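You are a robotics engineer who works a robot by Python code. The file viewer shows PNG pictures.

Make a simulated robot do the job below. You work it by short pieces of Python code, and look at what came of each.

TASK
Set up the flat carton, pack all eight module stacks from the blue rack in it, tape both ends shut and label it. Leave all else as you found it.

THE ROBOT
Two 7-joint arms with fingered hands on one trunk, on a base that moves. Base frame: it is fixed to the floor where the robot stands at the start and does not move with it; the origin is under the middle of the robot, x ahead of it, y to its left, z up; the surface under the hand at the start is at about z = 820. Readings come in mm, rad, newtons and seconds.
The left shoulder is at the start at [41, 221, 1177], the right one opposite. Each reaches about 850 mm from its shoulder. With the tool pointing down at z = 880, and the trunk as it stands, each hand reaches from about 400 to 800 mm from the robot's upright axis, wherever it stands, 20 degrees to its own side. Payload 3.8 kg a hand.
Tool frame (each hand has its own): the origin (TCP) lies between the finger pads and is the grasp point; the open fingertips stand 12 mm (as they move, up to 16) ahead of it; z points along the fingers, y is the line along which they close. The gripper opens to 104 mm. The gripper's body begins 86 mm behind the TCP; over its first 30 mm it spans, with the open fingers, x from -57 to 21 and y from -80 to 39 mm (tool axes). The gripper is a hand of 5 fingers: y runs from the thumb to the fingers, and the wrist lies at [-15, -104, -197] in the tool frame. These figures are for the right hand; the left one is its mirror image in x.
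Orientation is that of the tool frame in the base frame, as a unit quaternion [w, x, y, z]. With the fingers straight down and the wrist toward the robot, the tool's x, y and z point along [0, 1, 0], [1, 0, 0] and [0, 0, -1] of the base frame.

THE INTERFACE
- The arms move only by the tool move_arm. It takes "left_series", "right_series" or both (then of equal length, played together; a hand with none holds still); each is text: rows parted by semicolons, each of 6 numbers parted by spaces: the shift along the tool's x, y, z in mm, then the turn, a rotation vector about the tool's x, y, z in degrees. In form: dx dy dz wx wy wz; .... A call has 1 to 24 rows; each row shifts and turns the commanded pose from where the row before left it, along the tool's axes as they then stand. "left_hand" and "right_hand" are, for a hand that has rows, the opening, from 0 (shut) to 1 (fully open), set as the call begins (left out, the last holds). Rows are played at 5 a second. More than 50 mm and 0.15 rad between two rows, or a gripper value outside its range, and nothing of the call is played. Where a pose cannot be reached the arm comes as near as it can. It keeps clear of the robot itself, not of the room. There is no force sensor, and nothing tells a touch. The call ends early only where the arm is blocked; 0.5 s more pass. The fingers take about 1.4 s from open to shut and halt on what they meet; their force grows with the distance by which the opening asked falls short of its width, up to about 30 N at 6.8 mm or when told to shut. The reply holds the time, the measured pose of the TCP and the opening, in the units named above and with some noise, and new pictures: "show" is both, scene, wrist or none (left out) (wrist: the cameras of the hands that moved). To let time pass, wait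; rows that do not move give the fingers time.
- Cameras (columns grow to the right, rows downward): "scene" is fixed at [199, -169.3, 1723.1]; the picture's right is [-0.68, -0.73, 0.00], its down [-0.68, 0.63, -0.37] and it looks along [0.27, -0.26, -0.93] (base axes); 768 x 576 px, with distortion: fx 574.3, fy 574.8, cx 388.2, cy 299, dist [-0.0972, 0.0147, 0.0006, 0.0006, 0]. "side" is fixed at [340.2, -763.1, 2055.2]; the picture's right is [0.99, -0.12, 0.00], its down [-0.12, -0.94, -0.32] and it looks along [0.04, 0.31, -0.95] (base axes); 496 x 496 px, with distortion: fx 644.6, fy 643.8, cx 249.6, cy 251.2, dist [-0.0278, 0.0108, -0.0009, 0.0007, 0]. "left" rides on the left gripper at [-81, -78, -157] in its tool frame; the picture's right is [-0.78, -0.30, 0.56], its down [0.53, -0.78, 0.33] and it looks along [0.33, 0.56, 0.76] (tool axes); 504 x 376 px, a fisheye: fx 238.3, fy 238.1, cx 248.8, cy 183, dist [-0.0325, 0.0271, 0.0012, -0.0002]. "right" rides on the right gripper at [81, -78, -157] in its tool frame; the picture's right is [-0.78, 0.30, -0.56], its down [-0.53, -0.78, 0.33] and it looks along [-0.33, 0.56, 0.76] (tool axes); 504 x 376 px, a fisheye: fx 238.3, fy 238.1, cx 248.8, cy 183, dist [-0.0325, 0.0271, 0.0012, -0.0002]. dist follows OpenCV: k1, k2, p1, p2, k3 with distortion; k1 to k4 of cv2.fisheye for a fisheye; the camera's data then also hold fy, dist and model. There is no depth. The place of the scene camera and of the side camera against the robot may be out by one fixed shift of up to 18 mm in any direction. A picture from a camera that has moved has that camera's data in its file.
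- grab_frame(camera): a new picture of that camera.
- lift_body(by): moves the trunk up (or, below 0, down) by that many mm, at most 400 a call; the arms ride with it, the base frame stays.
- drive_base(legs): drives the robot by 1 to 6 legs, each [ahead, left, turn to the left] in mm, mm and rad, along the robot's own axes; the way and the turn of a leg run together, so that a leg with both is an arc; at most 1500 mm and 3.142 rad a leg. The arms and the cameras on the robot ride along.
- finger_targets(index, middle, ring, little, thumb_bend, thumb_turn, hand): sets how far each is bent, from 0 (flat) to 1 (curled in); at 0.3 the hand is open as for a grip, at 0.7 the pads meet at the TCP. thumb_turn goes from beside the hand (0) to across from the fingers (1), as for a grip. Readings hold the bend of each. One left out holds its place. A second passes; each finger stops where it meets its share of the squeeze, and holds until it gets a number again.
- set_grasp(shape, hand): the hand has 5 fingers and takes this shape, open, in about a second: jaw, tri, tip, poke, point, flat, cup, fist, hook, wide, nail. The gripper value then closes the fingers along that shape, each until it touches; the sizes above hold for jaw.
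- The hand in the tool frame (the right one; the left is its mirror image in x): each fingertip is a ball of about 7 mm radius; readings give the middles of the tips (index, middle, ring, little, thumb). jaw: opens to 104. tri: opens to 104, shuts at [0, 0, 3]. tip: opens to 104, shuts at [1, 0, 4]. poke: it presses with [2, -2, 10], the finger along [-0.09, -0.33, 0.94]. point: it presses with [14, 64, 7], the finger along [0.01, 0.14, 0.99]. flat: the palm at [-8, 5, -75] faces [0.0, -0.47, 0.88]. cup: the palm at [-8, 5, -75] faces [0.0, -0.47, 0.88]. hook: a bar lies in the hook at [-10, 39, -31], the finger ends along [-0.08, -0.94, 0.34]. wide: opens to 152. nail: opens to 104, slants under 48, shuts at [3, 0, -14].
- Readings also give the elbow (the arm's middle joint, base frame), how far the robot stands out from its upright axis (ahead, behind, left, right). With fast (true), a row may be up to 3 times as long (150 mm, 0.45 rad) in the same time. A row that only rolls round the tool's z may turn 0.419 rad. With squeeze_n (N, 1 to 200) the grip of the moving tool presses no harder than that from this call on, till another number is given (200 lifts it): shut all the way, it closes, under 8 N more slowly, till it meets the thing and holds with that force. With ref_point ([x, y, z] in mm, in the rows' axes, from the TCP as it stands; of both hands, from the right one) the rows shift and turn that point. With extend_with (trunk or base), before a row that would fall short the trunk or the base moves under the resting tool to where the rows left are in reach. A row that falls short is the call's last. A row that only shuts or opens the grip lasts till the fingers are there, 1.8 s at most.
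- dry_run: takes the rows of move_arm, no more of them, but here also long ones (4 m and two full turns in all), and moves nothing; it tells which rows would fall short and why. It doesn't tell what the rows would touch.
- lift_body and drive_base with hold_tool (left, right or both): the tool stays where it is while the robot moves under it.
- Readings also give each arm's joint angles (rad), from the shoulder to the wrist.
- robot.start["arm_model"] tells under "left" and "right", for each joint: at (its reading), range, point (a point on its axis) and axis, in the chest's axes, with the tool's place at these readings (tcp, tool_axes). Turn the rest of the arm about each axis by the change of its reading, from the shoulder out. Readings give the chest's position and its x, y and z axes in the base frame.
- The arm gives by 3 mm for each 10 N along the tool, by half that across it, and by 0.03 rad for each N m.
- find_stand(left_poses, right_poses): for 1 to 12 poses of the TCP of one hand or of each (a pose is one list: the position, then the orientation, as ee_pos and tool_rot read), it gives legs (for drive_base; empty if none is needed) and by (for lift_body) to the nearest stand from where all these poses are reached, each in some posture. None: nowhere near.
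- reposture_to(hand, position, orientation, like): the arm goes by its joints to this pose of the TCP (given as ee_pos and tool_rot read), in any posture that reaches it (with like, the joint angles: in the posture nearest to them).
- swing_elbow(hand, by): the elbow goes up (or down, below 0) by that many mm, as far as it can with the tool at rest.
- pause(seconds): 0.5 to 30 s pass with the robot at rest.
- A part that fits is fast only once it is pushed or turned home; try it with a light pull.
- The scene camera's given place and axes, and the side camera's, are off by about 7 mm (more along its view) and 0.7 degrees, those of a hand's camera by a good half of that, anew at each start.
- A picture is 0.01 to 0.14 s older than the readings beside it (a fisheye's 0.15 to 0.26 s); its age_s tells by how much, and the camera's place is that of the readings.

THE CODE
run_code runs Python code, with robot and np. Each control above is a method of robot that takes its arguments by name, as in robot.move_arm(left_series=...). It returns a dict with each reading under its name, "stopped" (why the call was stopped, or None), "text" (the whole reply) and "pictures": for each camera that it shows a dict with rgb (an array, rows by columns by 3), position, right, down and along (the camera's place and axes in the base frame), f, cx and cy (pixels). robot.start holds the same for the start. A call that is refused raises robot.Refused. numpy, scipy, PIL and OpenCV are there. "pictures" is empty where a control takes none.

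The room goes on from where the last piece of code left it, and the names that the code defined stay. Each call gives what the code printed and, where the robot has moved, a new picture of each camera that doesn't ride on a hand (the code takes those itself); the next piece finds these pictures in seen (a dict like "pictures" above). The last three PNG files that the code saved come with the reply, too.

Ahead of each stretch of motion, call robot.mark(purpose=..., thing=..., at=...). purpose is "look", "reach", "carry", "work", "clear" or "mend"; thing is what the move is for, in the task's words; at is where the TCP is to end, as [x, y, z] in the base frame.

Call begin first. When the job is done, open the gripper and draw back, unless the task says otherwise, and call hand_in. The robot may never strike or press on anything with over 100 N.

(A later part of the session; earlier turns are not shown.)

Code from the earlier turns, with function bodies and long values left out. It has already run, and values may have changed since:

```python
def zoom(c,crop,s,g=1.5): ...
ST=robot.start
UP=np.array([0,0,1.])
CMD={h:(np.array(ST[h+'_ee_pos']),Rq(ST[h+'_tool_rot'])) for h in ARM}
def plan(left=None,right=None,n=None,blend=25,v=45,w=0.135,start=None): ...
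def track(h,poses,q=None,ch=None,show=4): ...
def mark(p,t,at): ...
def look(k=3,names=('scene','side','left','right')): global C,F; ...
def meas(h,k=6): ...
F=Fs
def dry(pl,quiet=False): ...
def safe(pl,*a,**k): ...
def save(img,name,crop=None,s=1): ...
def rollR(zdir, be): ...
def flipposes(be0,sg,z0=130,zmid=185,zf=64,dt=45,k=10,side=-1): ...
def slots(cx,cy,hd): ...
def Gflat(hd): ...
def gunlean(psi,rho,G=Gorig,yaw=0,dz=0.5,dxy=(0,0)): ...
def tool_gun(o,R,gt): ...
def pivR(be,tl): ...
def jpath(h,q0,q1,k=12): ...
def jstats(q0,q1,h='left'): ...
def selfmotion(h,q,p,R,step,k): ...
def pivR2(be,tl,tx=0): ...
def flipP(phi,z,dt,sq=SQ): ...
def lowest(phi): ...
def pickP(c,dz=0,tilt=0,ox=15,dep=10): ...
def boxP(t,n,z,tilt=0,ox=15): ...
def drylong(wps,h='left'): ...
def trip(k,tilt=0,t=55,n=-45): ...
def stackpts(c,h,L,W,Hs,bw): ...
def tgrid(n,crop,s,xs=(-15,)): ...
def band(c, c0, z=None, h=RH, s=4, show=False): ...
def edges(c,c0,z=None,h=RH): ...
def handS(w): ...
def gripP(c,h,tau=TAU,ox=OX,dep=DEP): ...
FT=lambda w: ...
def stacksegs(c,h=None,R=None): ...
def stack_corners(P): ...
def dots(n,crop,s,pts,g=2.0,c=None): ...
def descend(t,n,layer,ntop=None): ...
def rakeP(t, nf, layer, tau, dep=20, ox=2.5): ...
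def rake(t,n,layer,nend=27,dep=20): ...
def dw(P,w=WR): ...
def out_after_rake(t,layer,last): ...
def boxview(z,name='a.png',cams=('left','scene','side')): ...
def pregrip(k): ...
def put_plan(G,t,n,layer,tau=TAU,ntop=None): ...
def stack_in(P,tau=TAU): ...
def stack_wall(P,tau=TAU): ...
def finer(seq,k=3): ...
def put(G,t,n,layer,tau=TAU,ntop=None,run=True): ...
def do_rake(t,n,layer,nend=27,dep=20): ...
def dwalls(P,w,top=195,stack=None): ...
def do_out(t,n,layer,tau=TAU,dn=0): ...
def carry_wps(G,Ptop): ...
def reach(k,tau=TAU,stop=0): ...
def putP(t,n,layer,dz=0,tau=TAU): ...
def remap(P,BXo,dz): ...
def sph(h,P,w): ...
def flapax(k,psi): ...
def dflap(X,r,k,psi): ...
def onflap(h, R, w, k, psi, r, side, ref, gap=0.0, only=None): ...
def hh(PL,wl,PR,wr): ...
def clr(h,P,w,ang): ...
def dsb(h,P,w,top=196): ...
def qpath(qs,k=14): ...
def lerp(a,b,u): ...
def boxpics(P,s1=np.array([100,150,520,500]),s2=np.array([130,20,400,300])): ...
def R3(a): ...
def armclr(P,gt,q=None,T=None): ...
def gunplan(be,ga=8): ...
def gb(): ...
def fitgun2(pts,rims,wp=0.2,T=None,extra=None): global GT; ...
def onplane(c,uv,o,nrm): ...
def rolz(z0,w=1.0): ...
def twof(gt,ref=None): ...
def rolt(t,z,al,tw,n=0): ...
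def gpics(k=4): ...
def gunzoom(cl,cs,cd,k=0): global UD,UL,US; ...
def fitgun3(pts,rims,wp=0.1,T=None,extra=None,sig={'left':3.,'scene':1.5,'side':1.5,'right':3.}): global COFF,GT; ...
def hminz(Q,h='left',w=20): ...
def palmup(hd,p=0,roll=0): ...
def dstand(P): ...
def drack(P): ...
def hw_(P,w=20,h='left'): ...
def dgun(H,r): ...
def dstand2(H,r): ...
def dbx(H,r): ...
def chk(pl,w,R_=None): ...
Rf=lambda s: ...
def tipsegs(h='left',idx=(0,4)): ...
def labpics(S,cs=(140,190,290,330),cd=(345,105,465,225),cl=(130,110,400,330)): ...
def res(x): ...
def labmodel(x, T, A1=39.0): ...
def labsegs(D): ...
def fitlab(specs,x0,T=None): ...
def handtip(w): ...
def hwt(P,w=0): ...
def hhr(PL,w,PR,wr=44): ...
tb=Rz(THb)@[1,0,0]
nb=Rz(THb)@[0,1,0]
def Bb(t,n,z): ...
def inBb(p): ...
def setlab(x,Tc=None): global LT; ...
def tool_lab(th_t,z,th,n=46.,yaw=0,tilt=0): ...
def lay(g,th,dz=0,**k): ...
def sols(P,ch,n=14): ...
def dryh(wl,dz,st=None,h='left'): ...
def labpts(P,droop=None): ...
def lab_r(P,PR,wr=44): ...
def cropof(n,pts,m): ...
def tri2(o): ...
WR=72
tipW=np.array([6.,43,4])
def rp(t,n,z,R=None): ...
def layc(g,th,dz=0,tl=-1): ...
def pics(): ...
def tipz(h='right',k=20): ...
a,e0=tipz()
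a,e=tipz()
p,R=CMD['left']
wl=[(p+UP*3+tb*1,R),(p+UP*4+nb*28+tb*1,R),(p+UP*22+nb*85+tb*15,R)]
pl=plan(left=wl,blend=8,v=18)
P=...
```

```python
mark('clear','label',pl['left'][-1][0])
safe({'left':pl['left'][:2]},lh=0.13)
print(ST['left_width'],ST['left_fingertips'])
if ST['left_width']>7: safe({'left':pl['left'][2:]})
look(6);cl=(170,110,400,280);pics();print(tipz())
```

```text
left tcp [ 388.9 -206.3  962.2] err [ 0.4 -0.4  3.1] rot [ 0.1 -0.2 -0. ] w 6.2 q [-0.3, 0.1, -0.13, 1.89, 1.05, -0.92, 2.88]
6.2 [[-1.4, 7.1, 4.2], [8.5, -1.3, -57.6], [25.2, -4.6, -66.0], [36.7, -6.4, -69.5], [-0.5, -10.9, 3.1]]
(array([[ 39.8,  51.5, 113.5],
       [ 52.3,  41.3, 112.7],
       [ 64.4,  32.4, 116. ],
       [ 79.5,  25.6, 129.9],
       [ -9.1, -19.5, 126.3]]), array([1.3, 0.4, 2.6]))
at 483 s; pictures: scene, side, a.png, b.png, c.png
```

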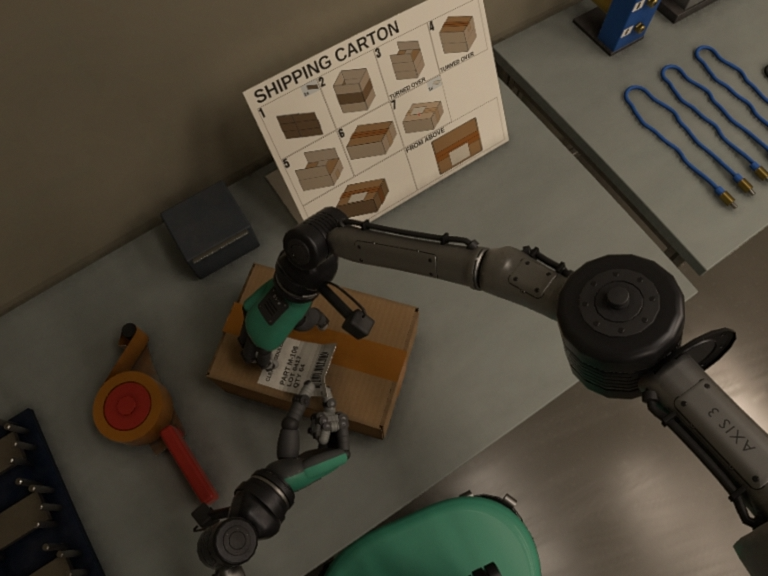

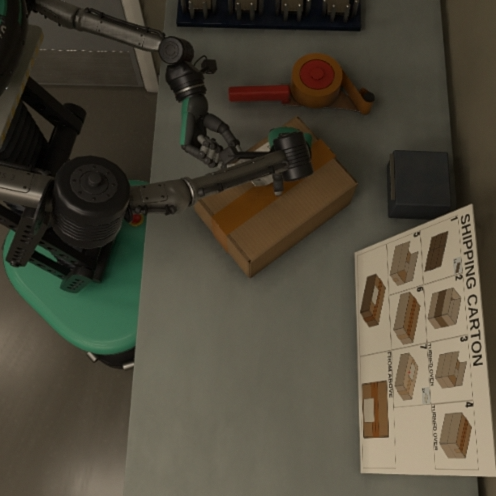

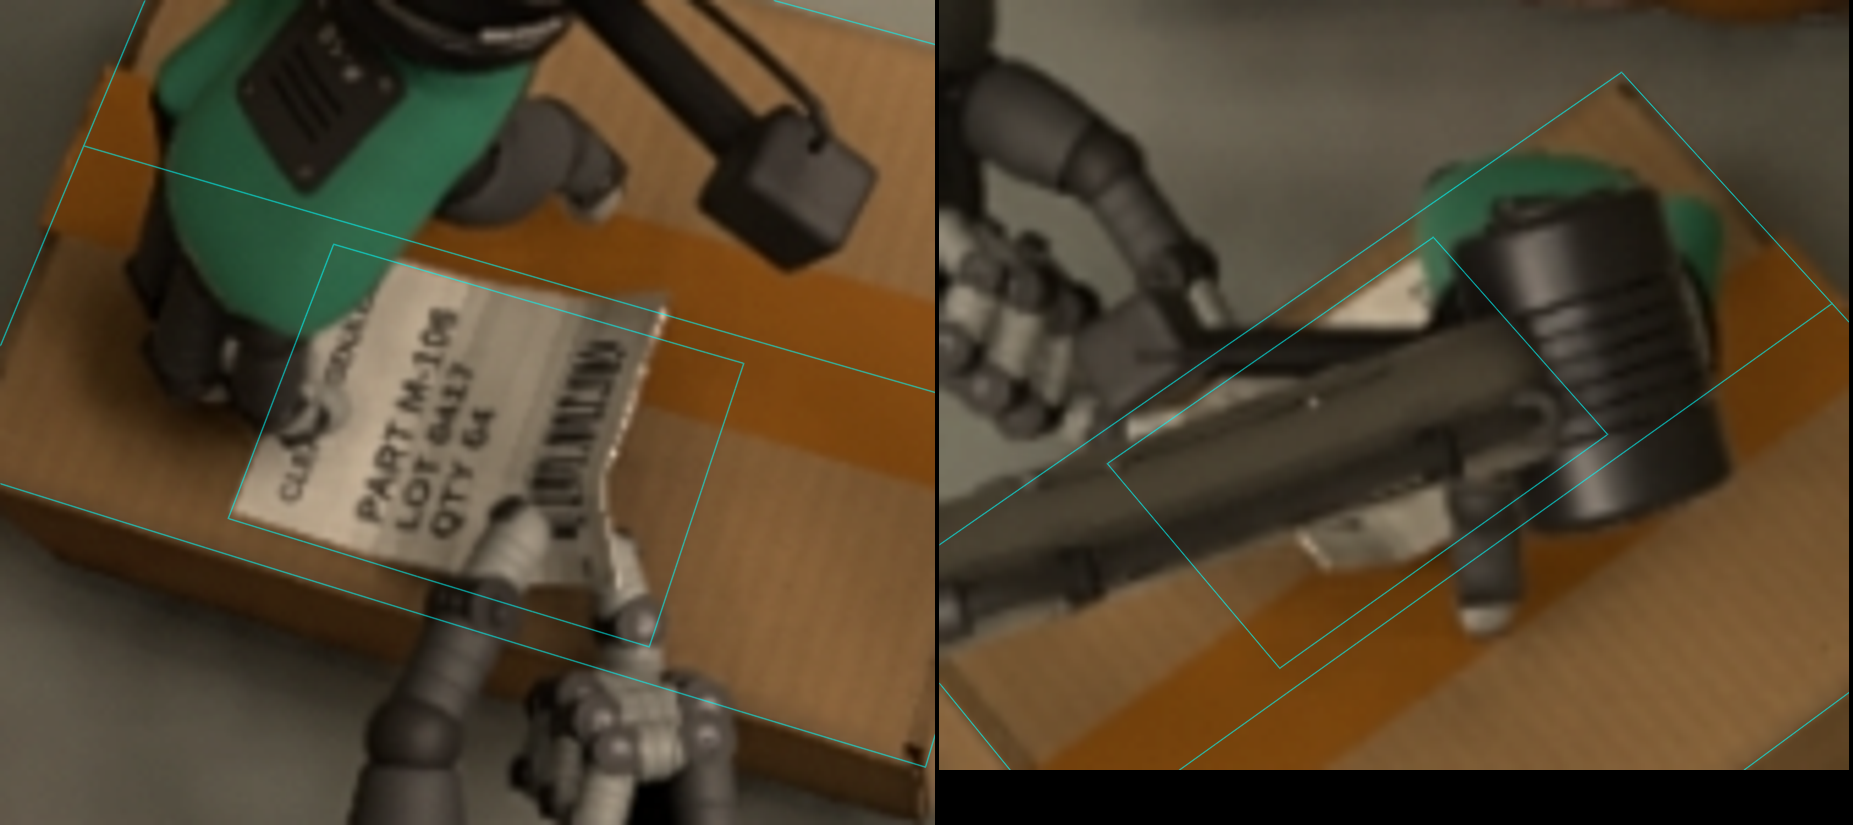

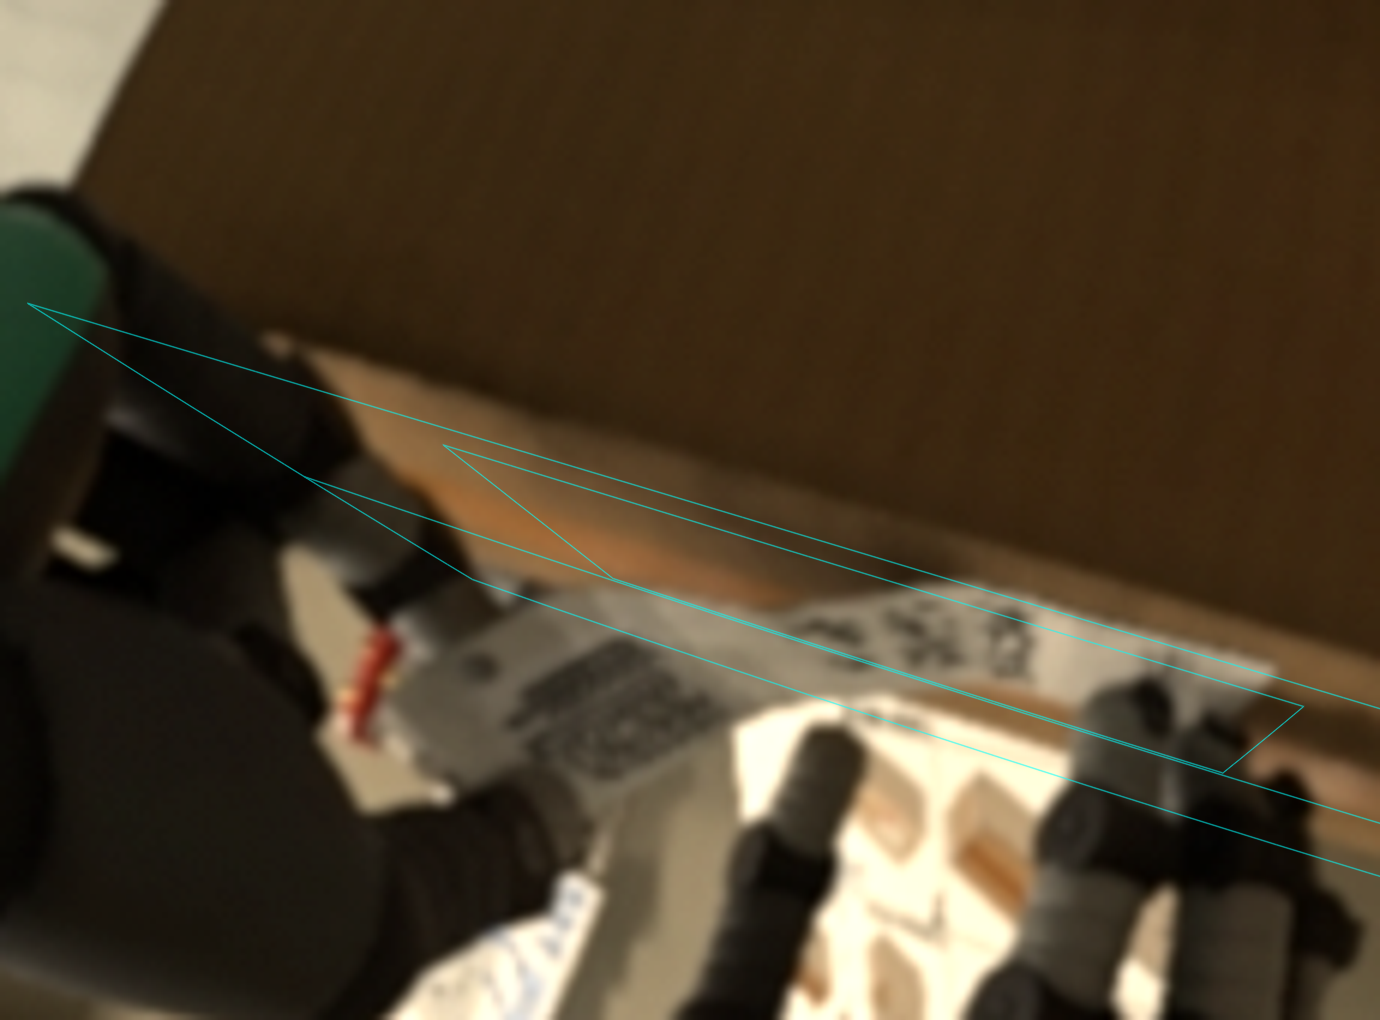

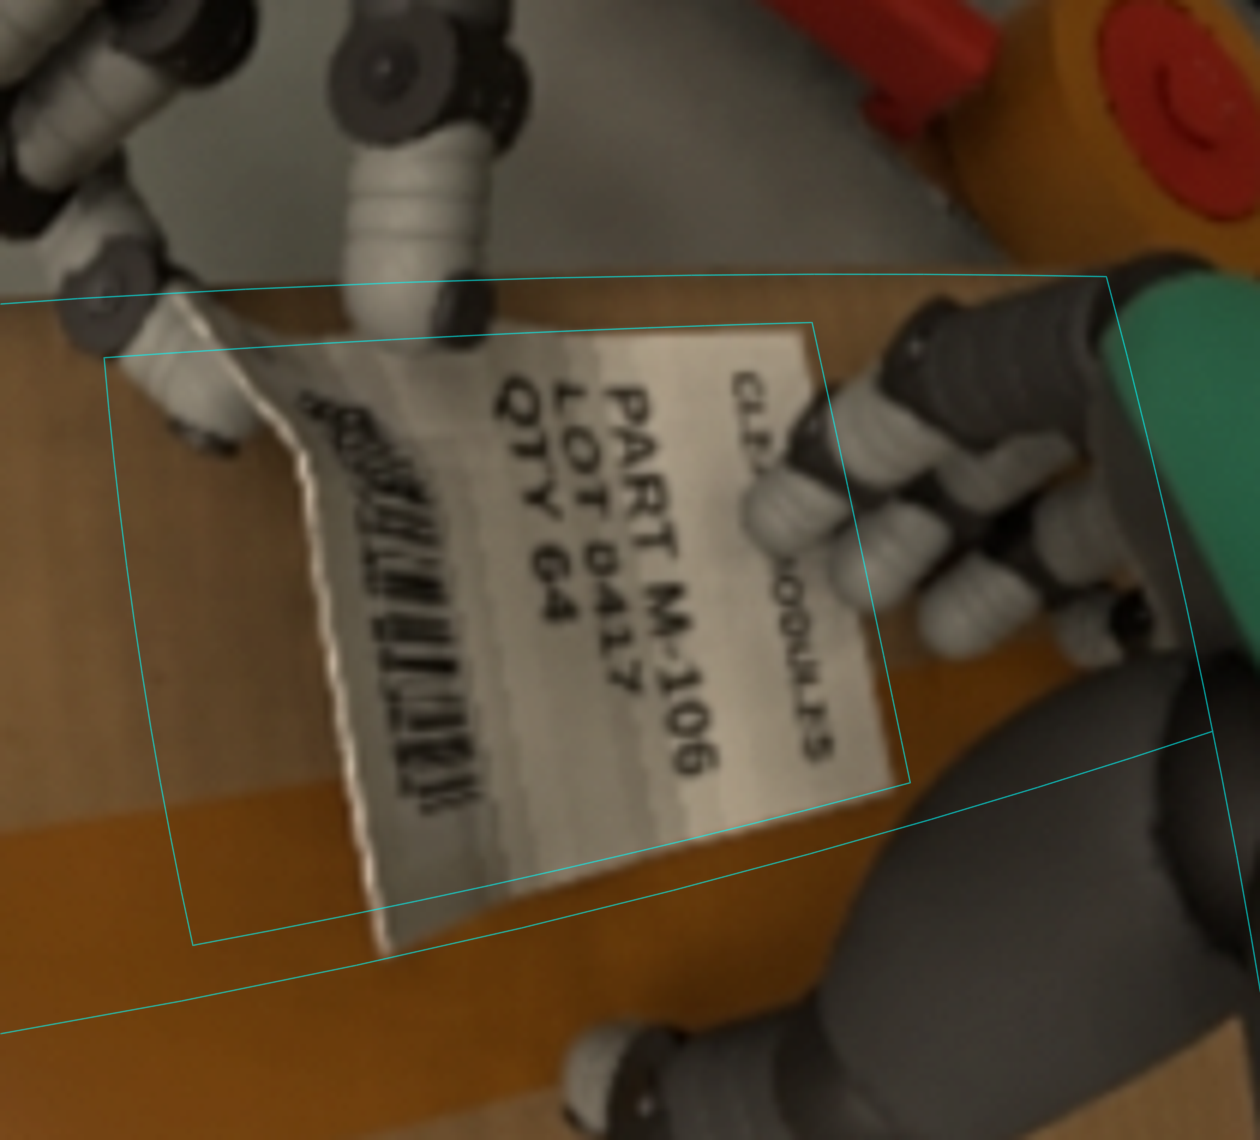

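```python
safe({'left':pl['left'][2:]})
look(6);cl=(190,120,400,280);pics();print(tipz())
```

```text
left tcp [ 356.3 -126.7  982.2] err [-1.4 -1.3  4.1] rot [-0.3  0.1 -0.1] w 16.1 q [-0.53, 0.24, 0.02, 2.09, 1.25, -0.95, 2.83]
(array([[ 39.9,  50.8, 111.9],
       [ 52.5,  40.5, 111.1],
       [ 64.5,  31.6, 114.5],
       [ 79.6,  24.8, 128.4],
       [ -9. , -20.1, 124.9]]), array([ 1.7, -0.1,  1.1]))
at 485 s; pictures: scene, side, a.png, b.png, c.png
```

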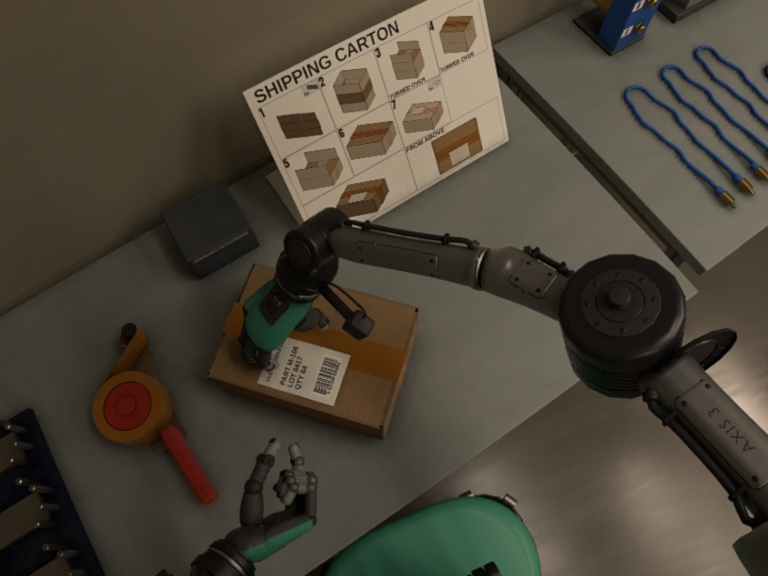

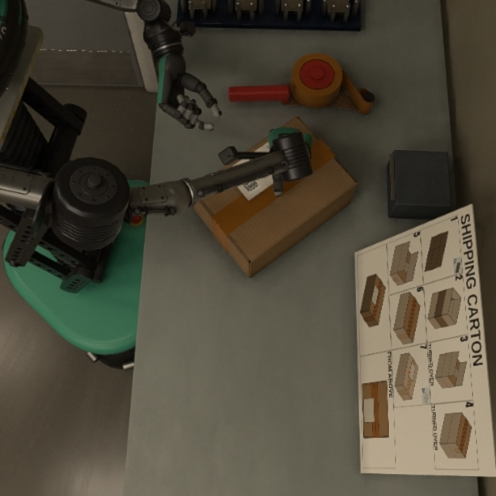

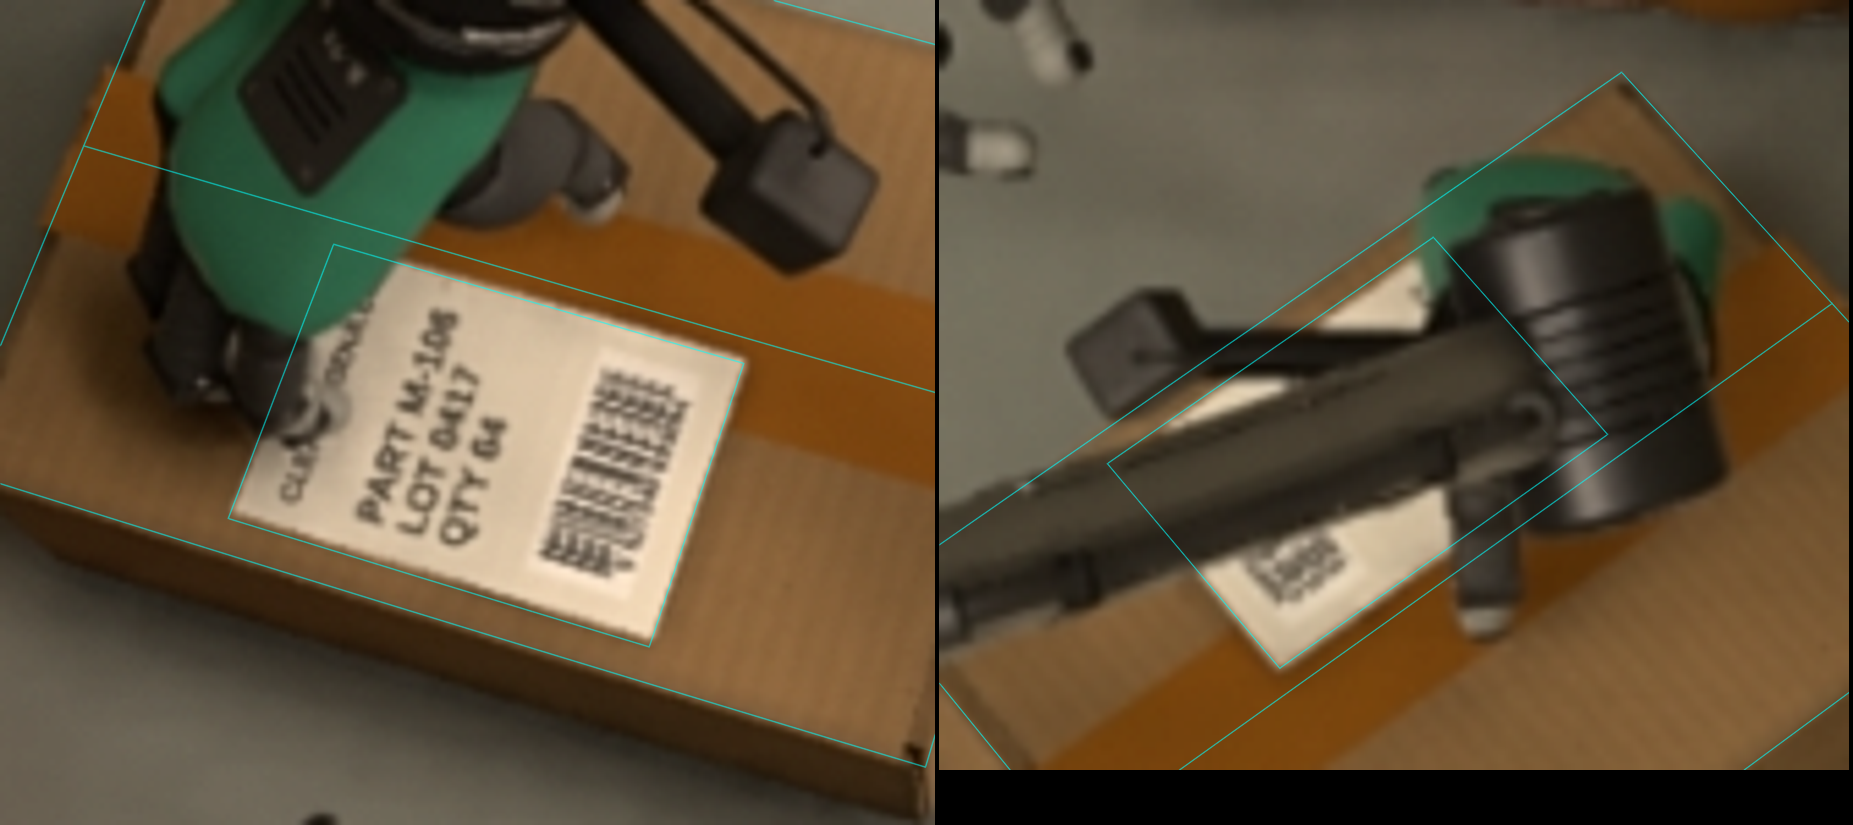

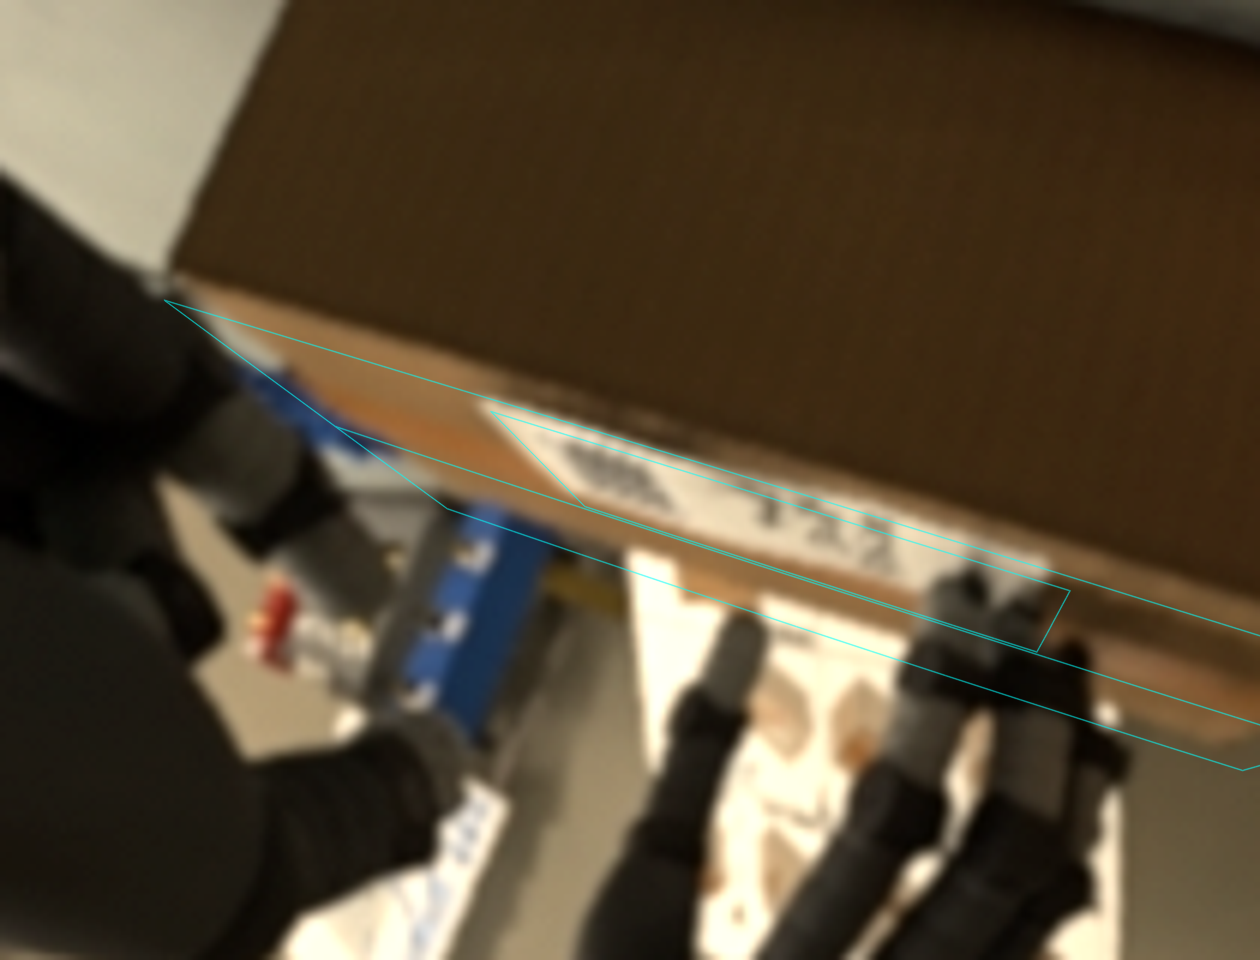

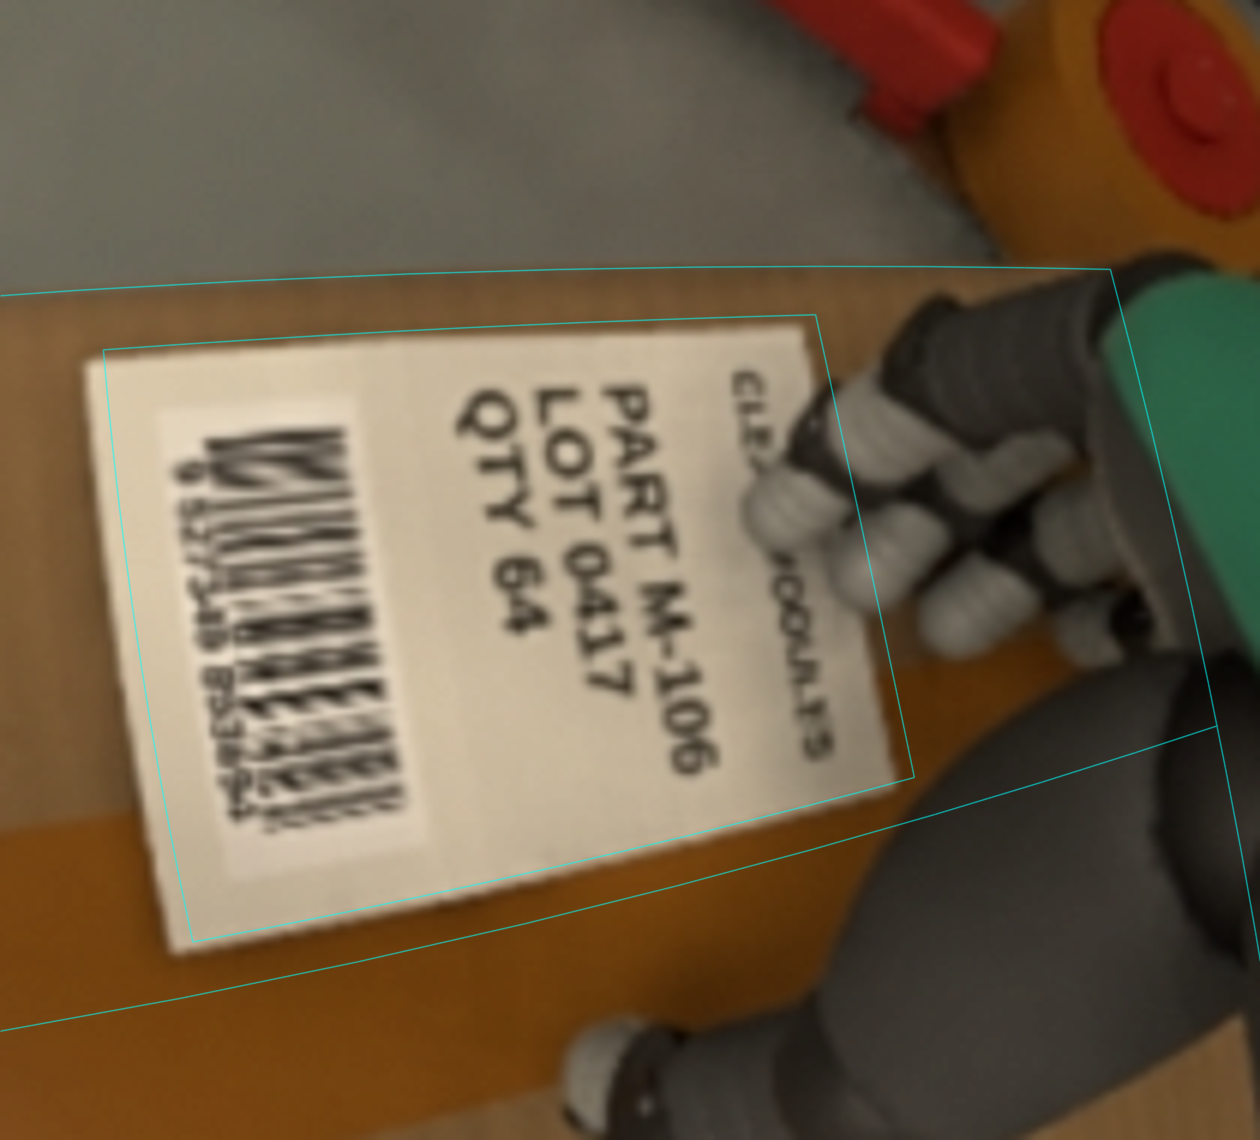

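```python
def spot(t,n,z): return rp(t-6.5-2.3,n+5-0.5,z)
ZP=107.6
def hops(pts,cur):
    o=[]
    for b in pts:
        a=np.array(cur,float);b=np.array(b,float);m=(a+b)/2
        o+=[spot(*a,117.5),spot(*m,121),spot(*b,118),spot(*b,ZP),spot(*b,ZP)];cur=b
    return o
c0=inBb(CMD['right'][0]+CMD['right'][1]@tipW);cur=(c0[0]+8.8,c0[1]-4.5);print(c0,cur)
A=[spot(*cur,ZP),spot(*cur,ZP)]+hops([(39,70),(0,70),(-39,70),(-39,45)],cur)
B2=hops([(0,45),(39,20),(0,20),(-39,20)],(-39,45))
print(min(hhr(CMD['left'],16,P,WR) for P in A+B2))
track('right',A+B2,show=0)
mark('work','label',A[-1][0])
safe({'right':A})
print(tipz(k=30),ST['right_fingertips'])
look(6);cr=(120,70,360,290);pics()
```

```text
[ 38.   52.  110.1] (np.float64(46.8), np.float64(47.49999999999997))
51.27618043298307
right worst margin 0.43 err 0 step 0.23
right tcp [ 394.8 -274.7  941.8] err [1.6 0.1 3.8] rot [ 0.4 -0.2 -0.1] w 70.8 q [1.39, 0.38, -1.95, 1.3, 2.04, -0.8, -1.13]
(array([[-47.2,  48.5, 111.8],
       [-33.2,  39.2, 112.6],
       [-21.6,  29.6, 115.1],
       [ -6.5,  22.8, 129. ],
       [-95.2, -22. , 125.2]]), array([1.1, 0.2, 4. ])) [[6.1, 42.1, 4.2], [-10.6, 43.5, 3.3], [-25.7, 43.0, 0.9], [-41.8, 45.2, -13.4], [-0.5, -43.9, 2.2]]
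at 490 s; pictures: scene, side, a.png, b.png, c.png
```

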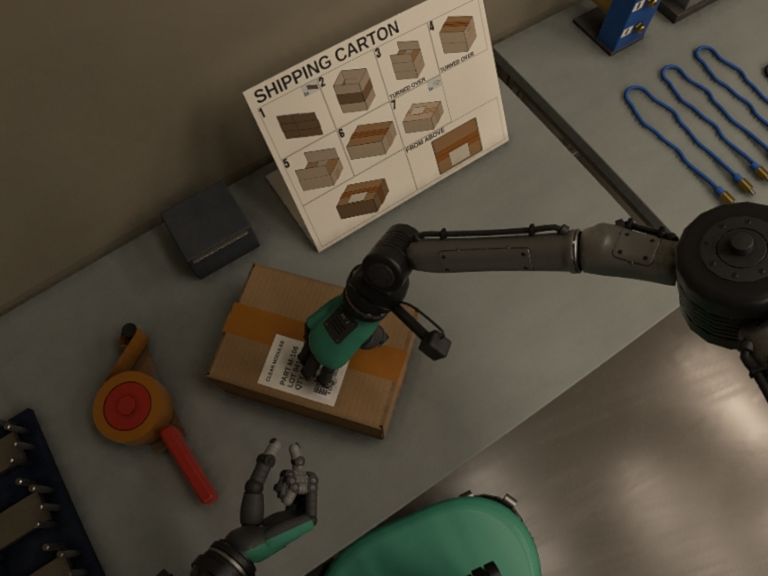

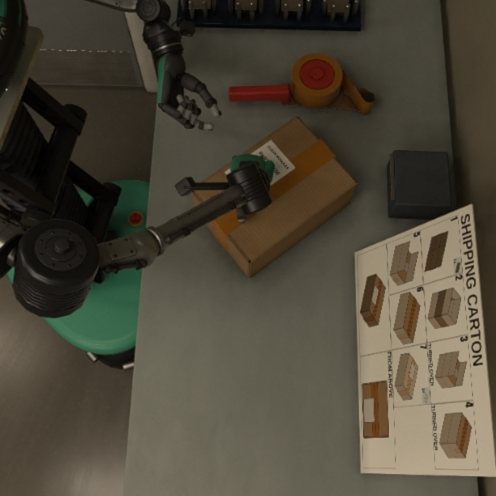

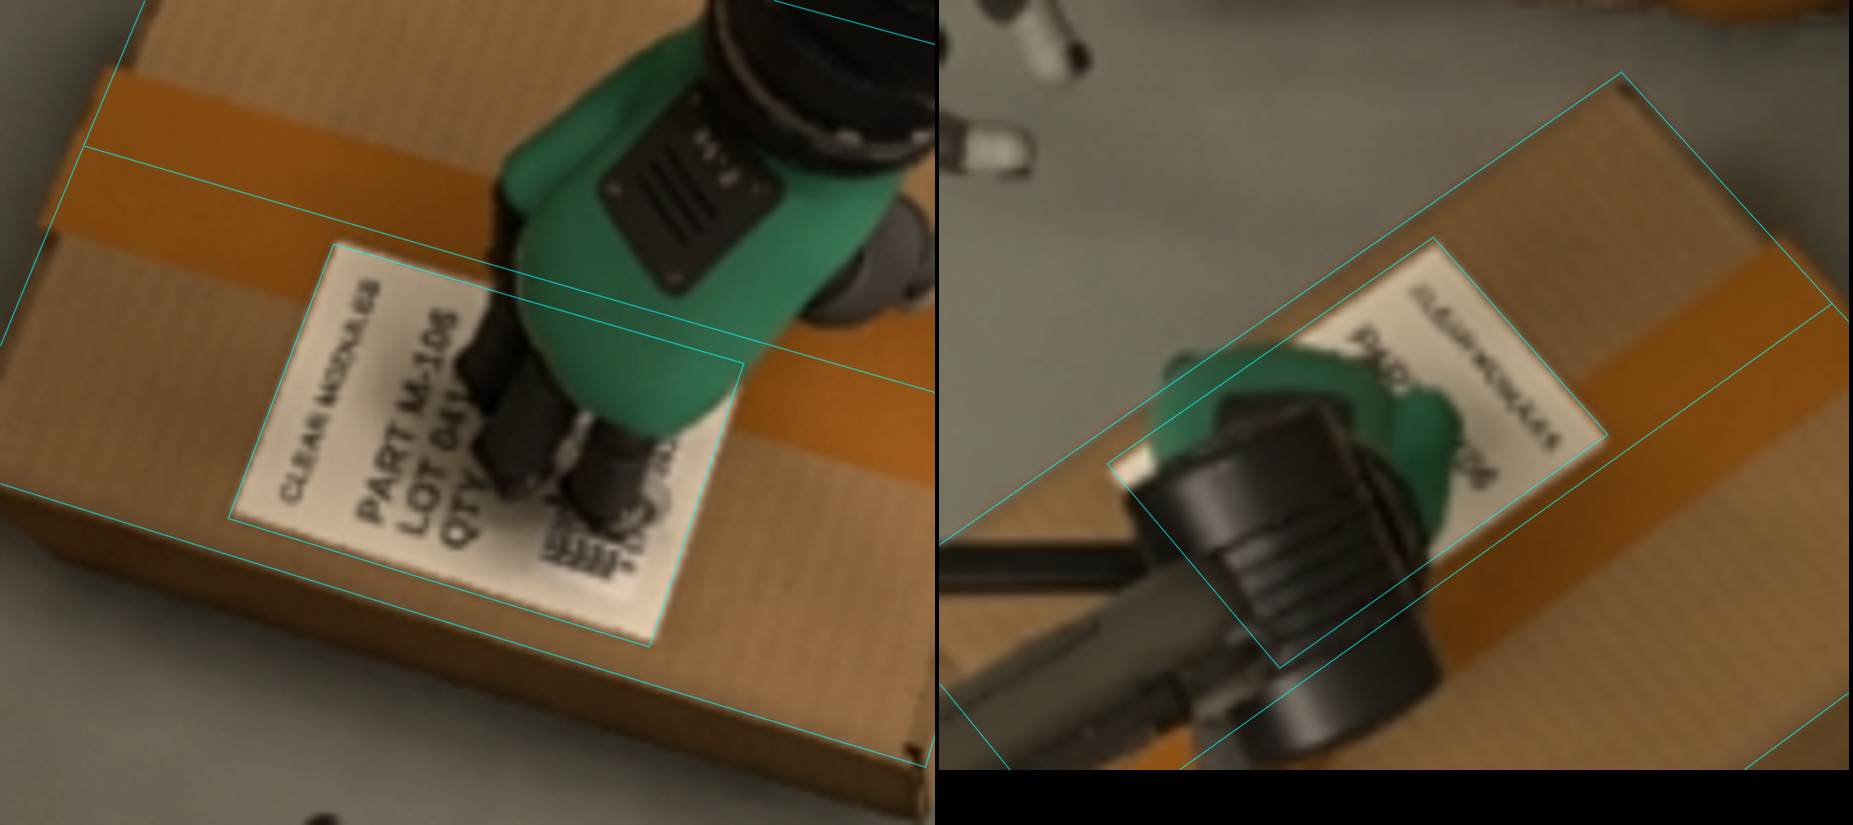

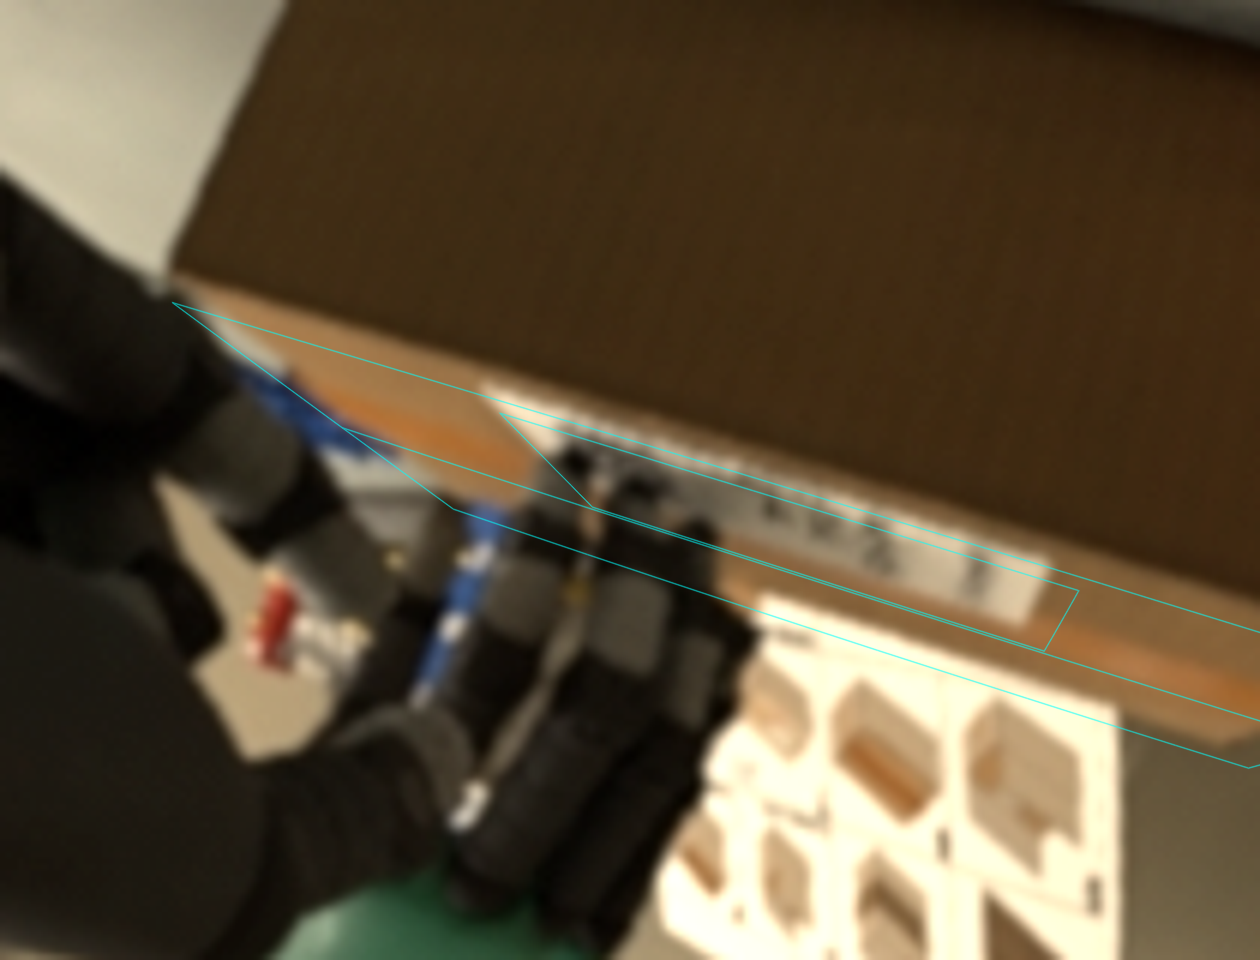

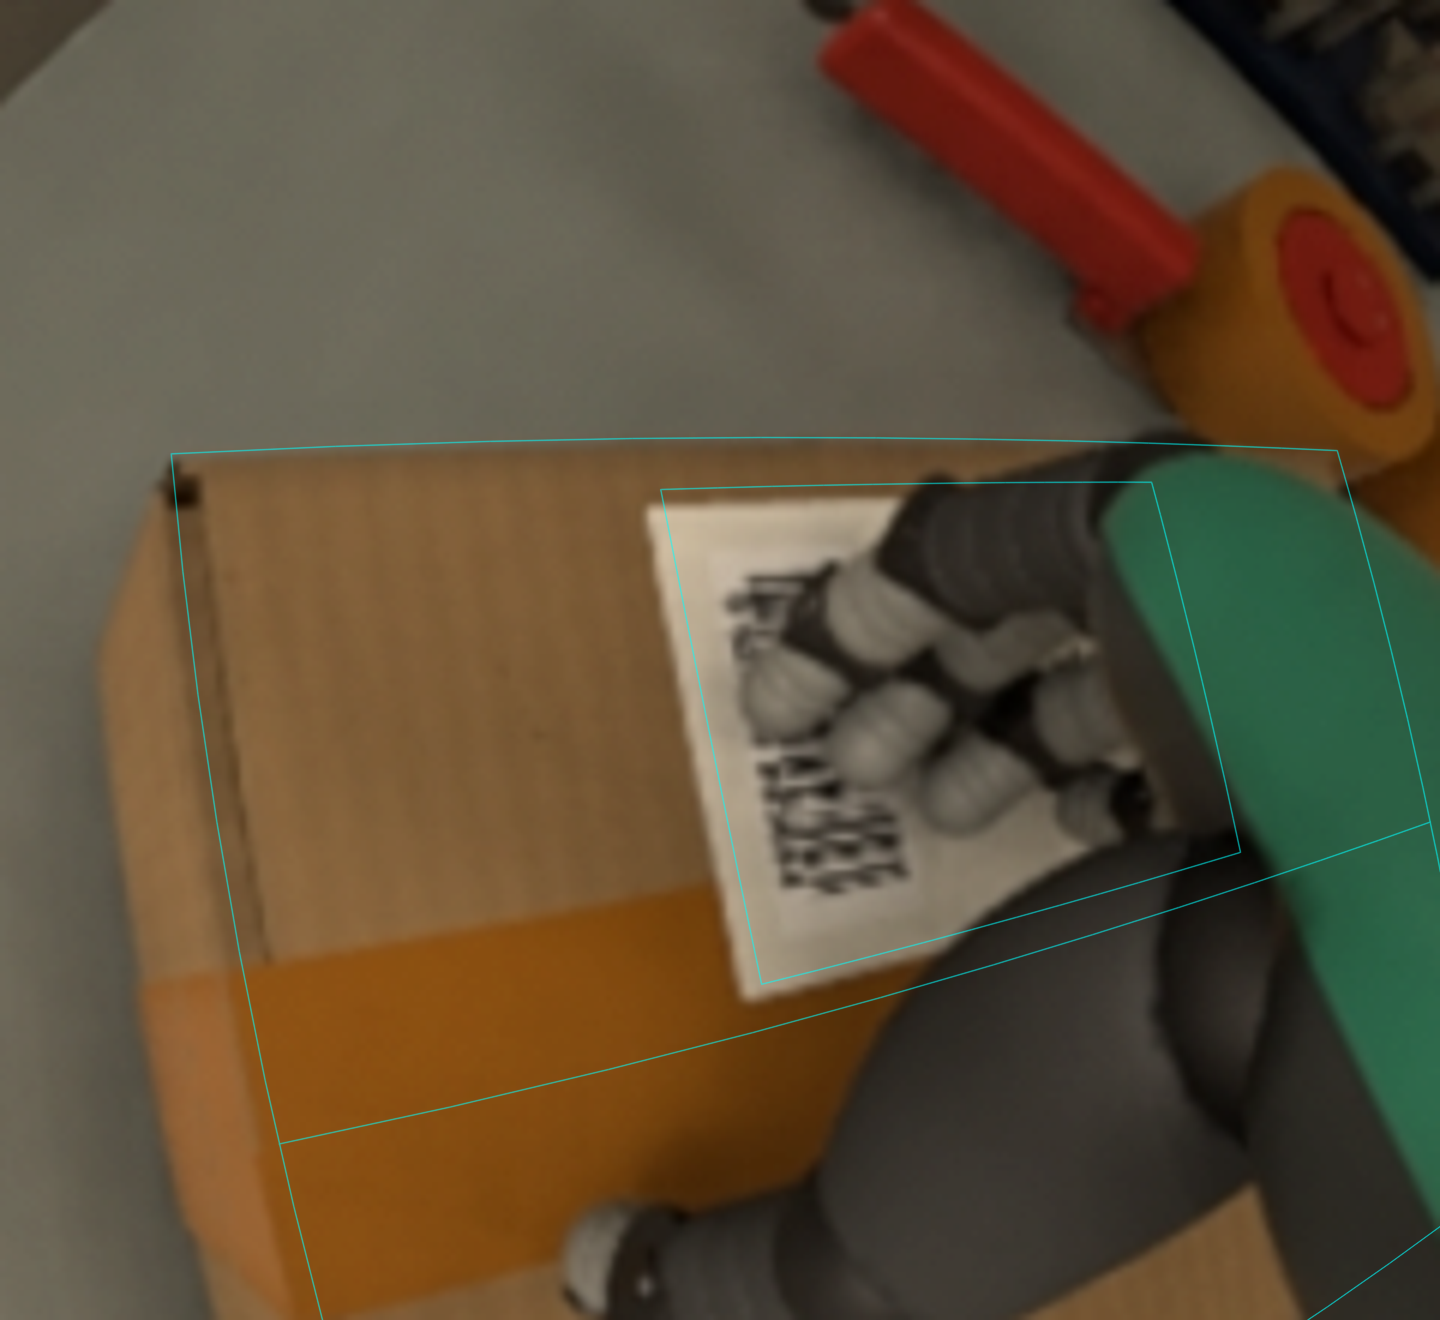

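```python
ZP=107.2
B2=hops([(0,45),(39,20),(0,20),(-39,20)],(-39,45))
mark('work','label',B2[-1][0])
safe({'right':B2})
print(tipz(k=30),ST['right_fingertips'])
look(8);cr=(120,40,360,260);pics()
save(zoom(F['left'],(200,150,400,250),8,1.6),'b.png')
```

```text
right tcp [ 407.7 -296.8  941.8] err [ 1.9 -0.4  4.2] rot [ 0.3 -0.3 -0.1] w 70.5 q [1.37, 0.39, -1.92, 1.22, 2.07, -0.85, -1.21]
(array([[-47.9,  24. , 113.2],
       [-34.5,  13.2, 114.5],
       [-22.2,   5.3, 116.6],
       [ -7.1,  -1.5, 130.5],
       [-95.7, -46.5, 126.8]]), array([0.3, 0.4, 5.9])) [[6.1, 42.1, 4.2], [-11.1, 41.8, 3.0], [-25.7, 43.0, 0.9], [-41.8, 45.2, -13.4], [-0.5, -43.9, 2.2]]
at 494 s; pictures: scene, side, a.png, c.png, b.png
```

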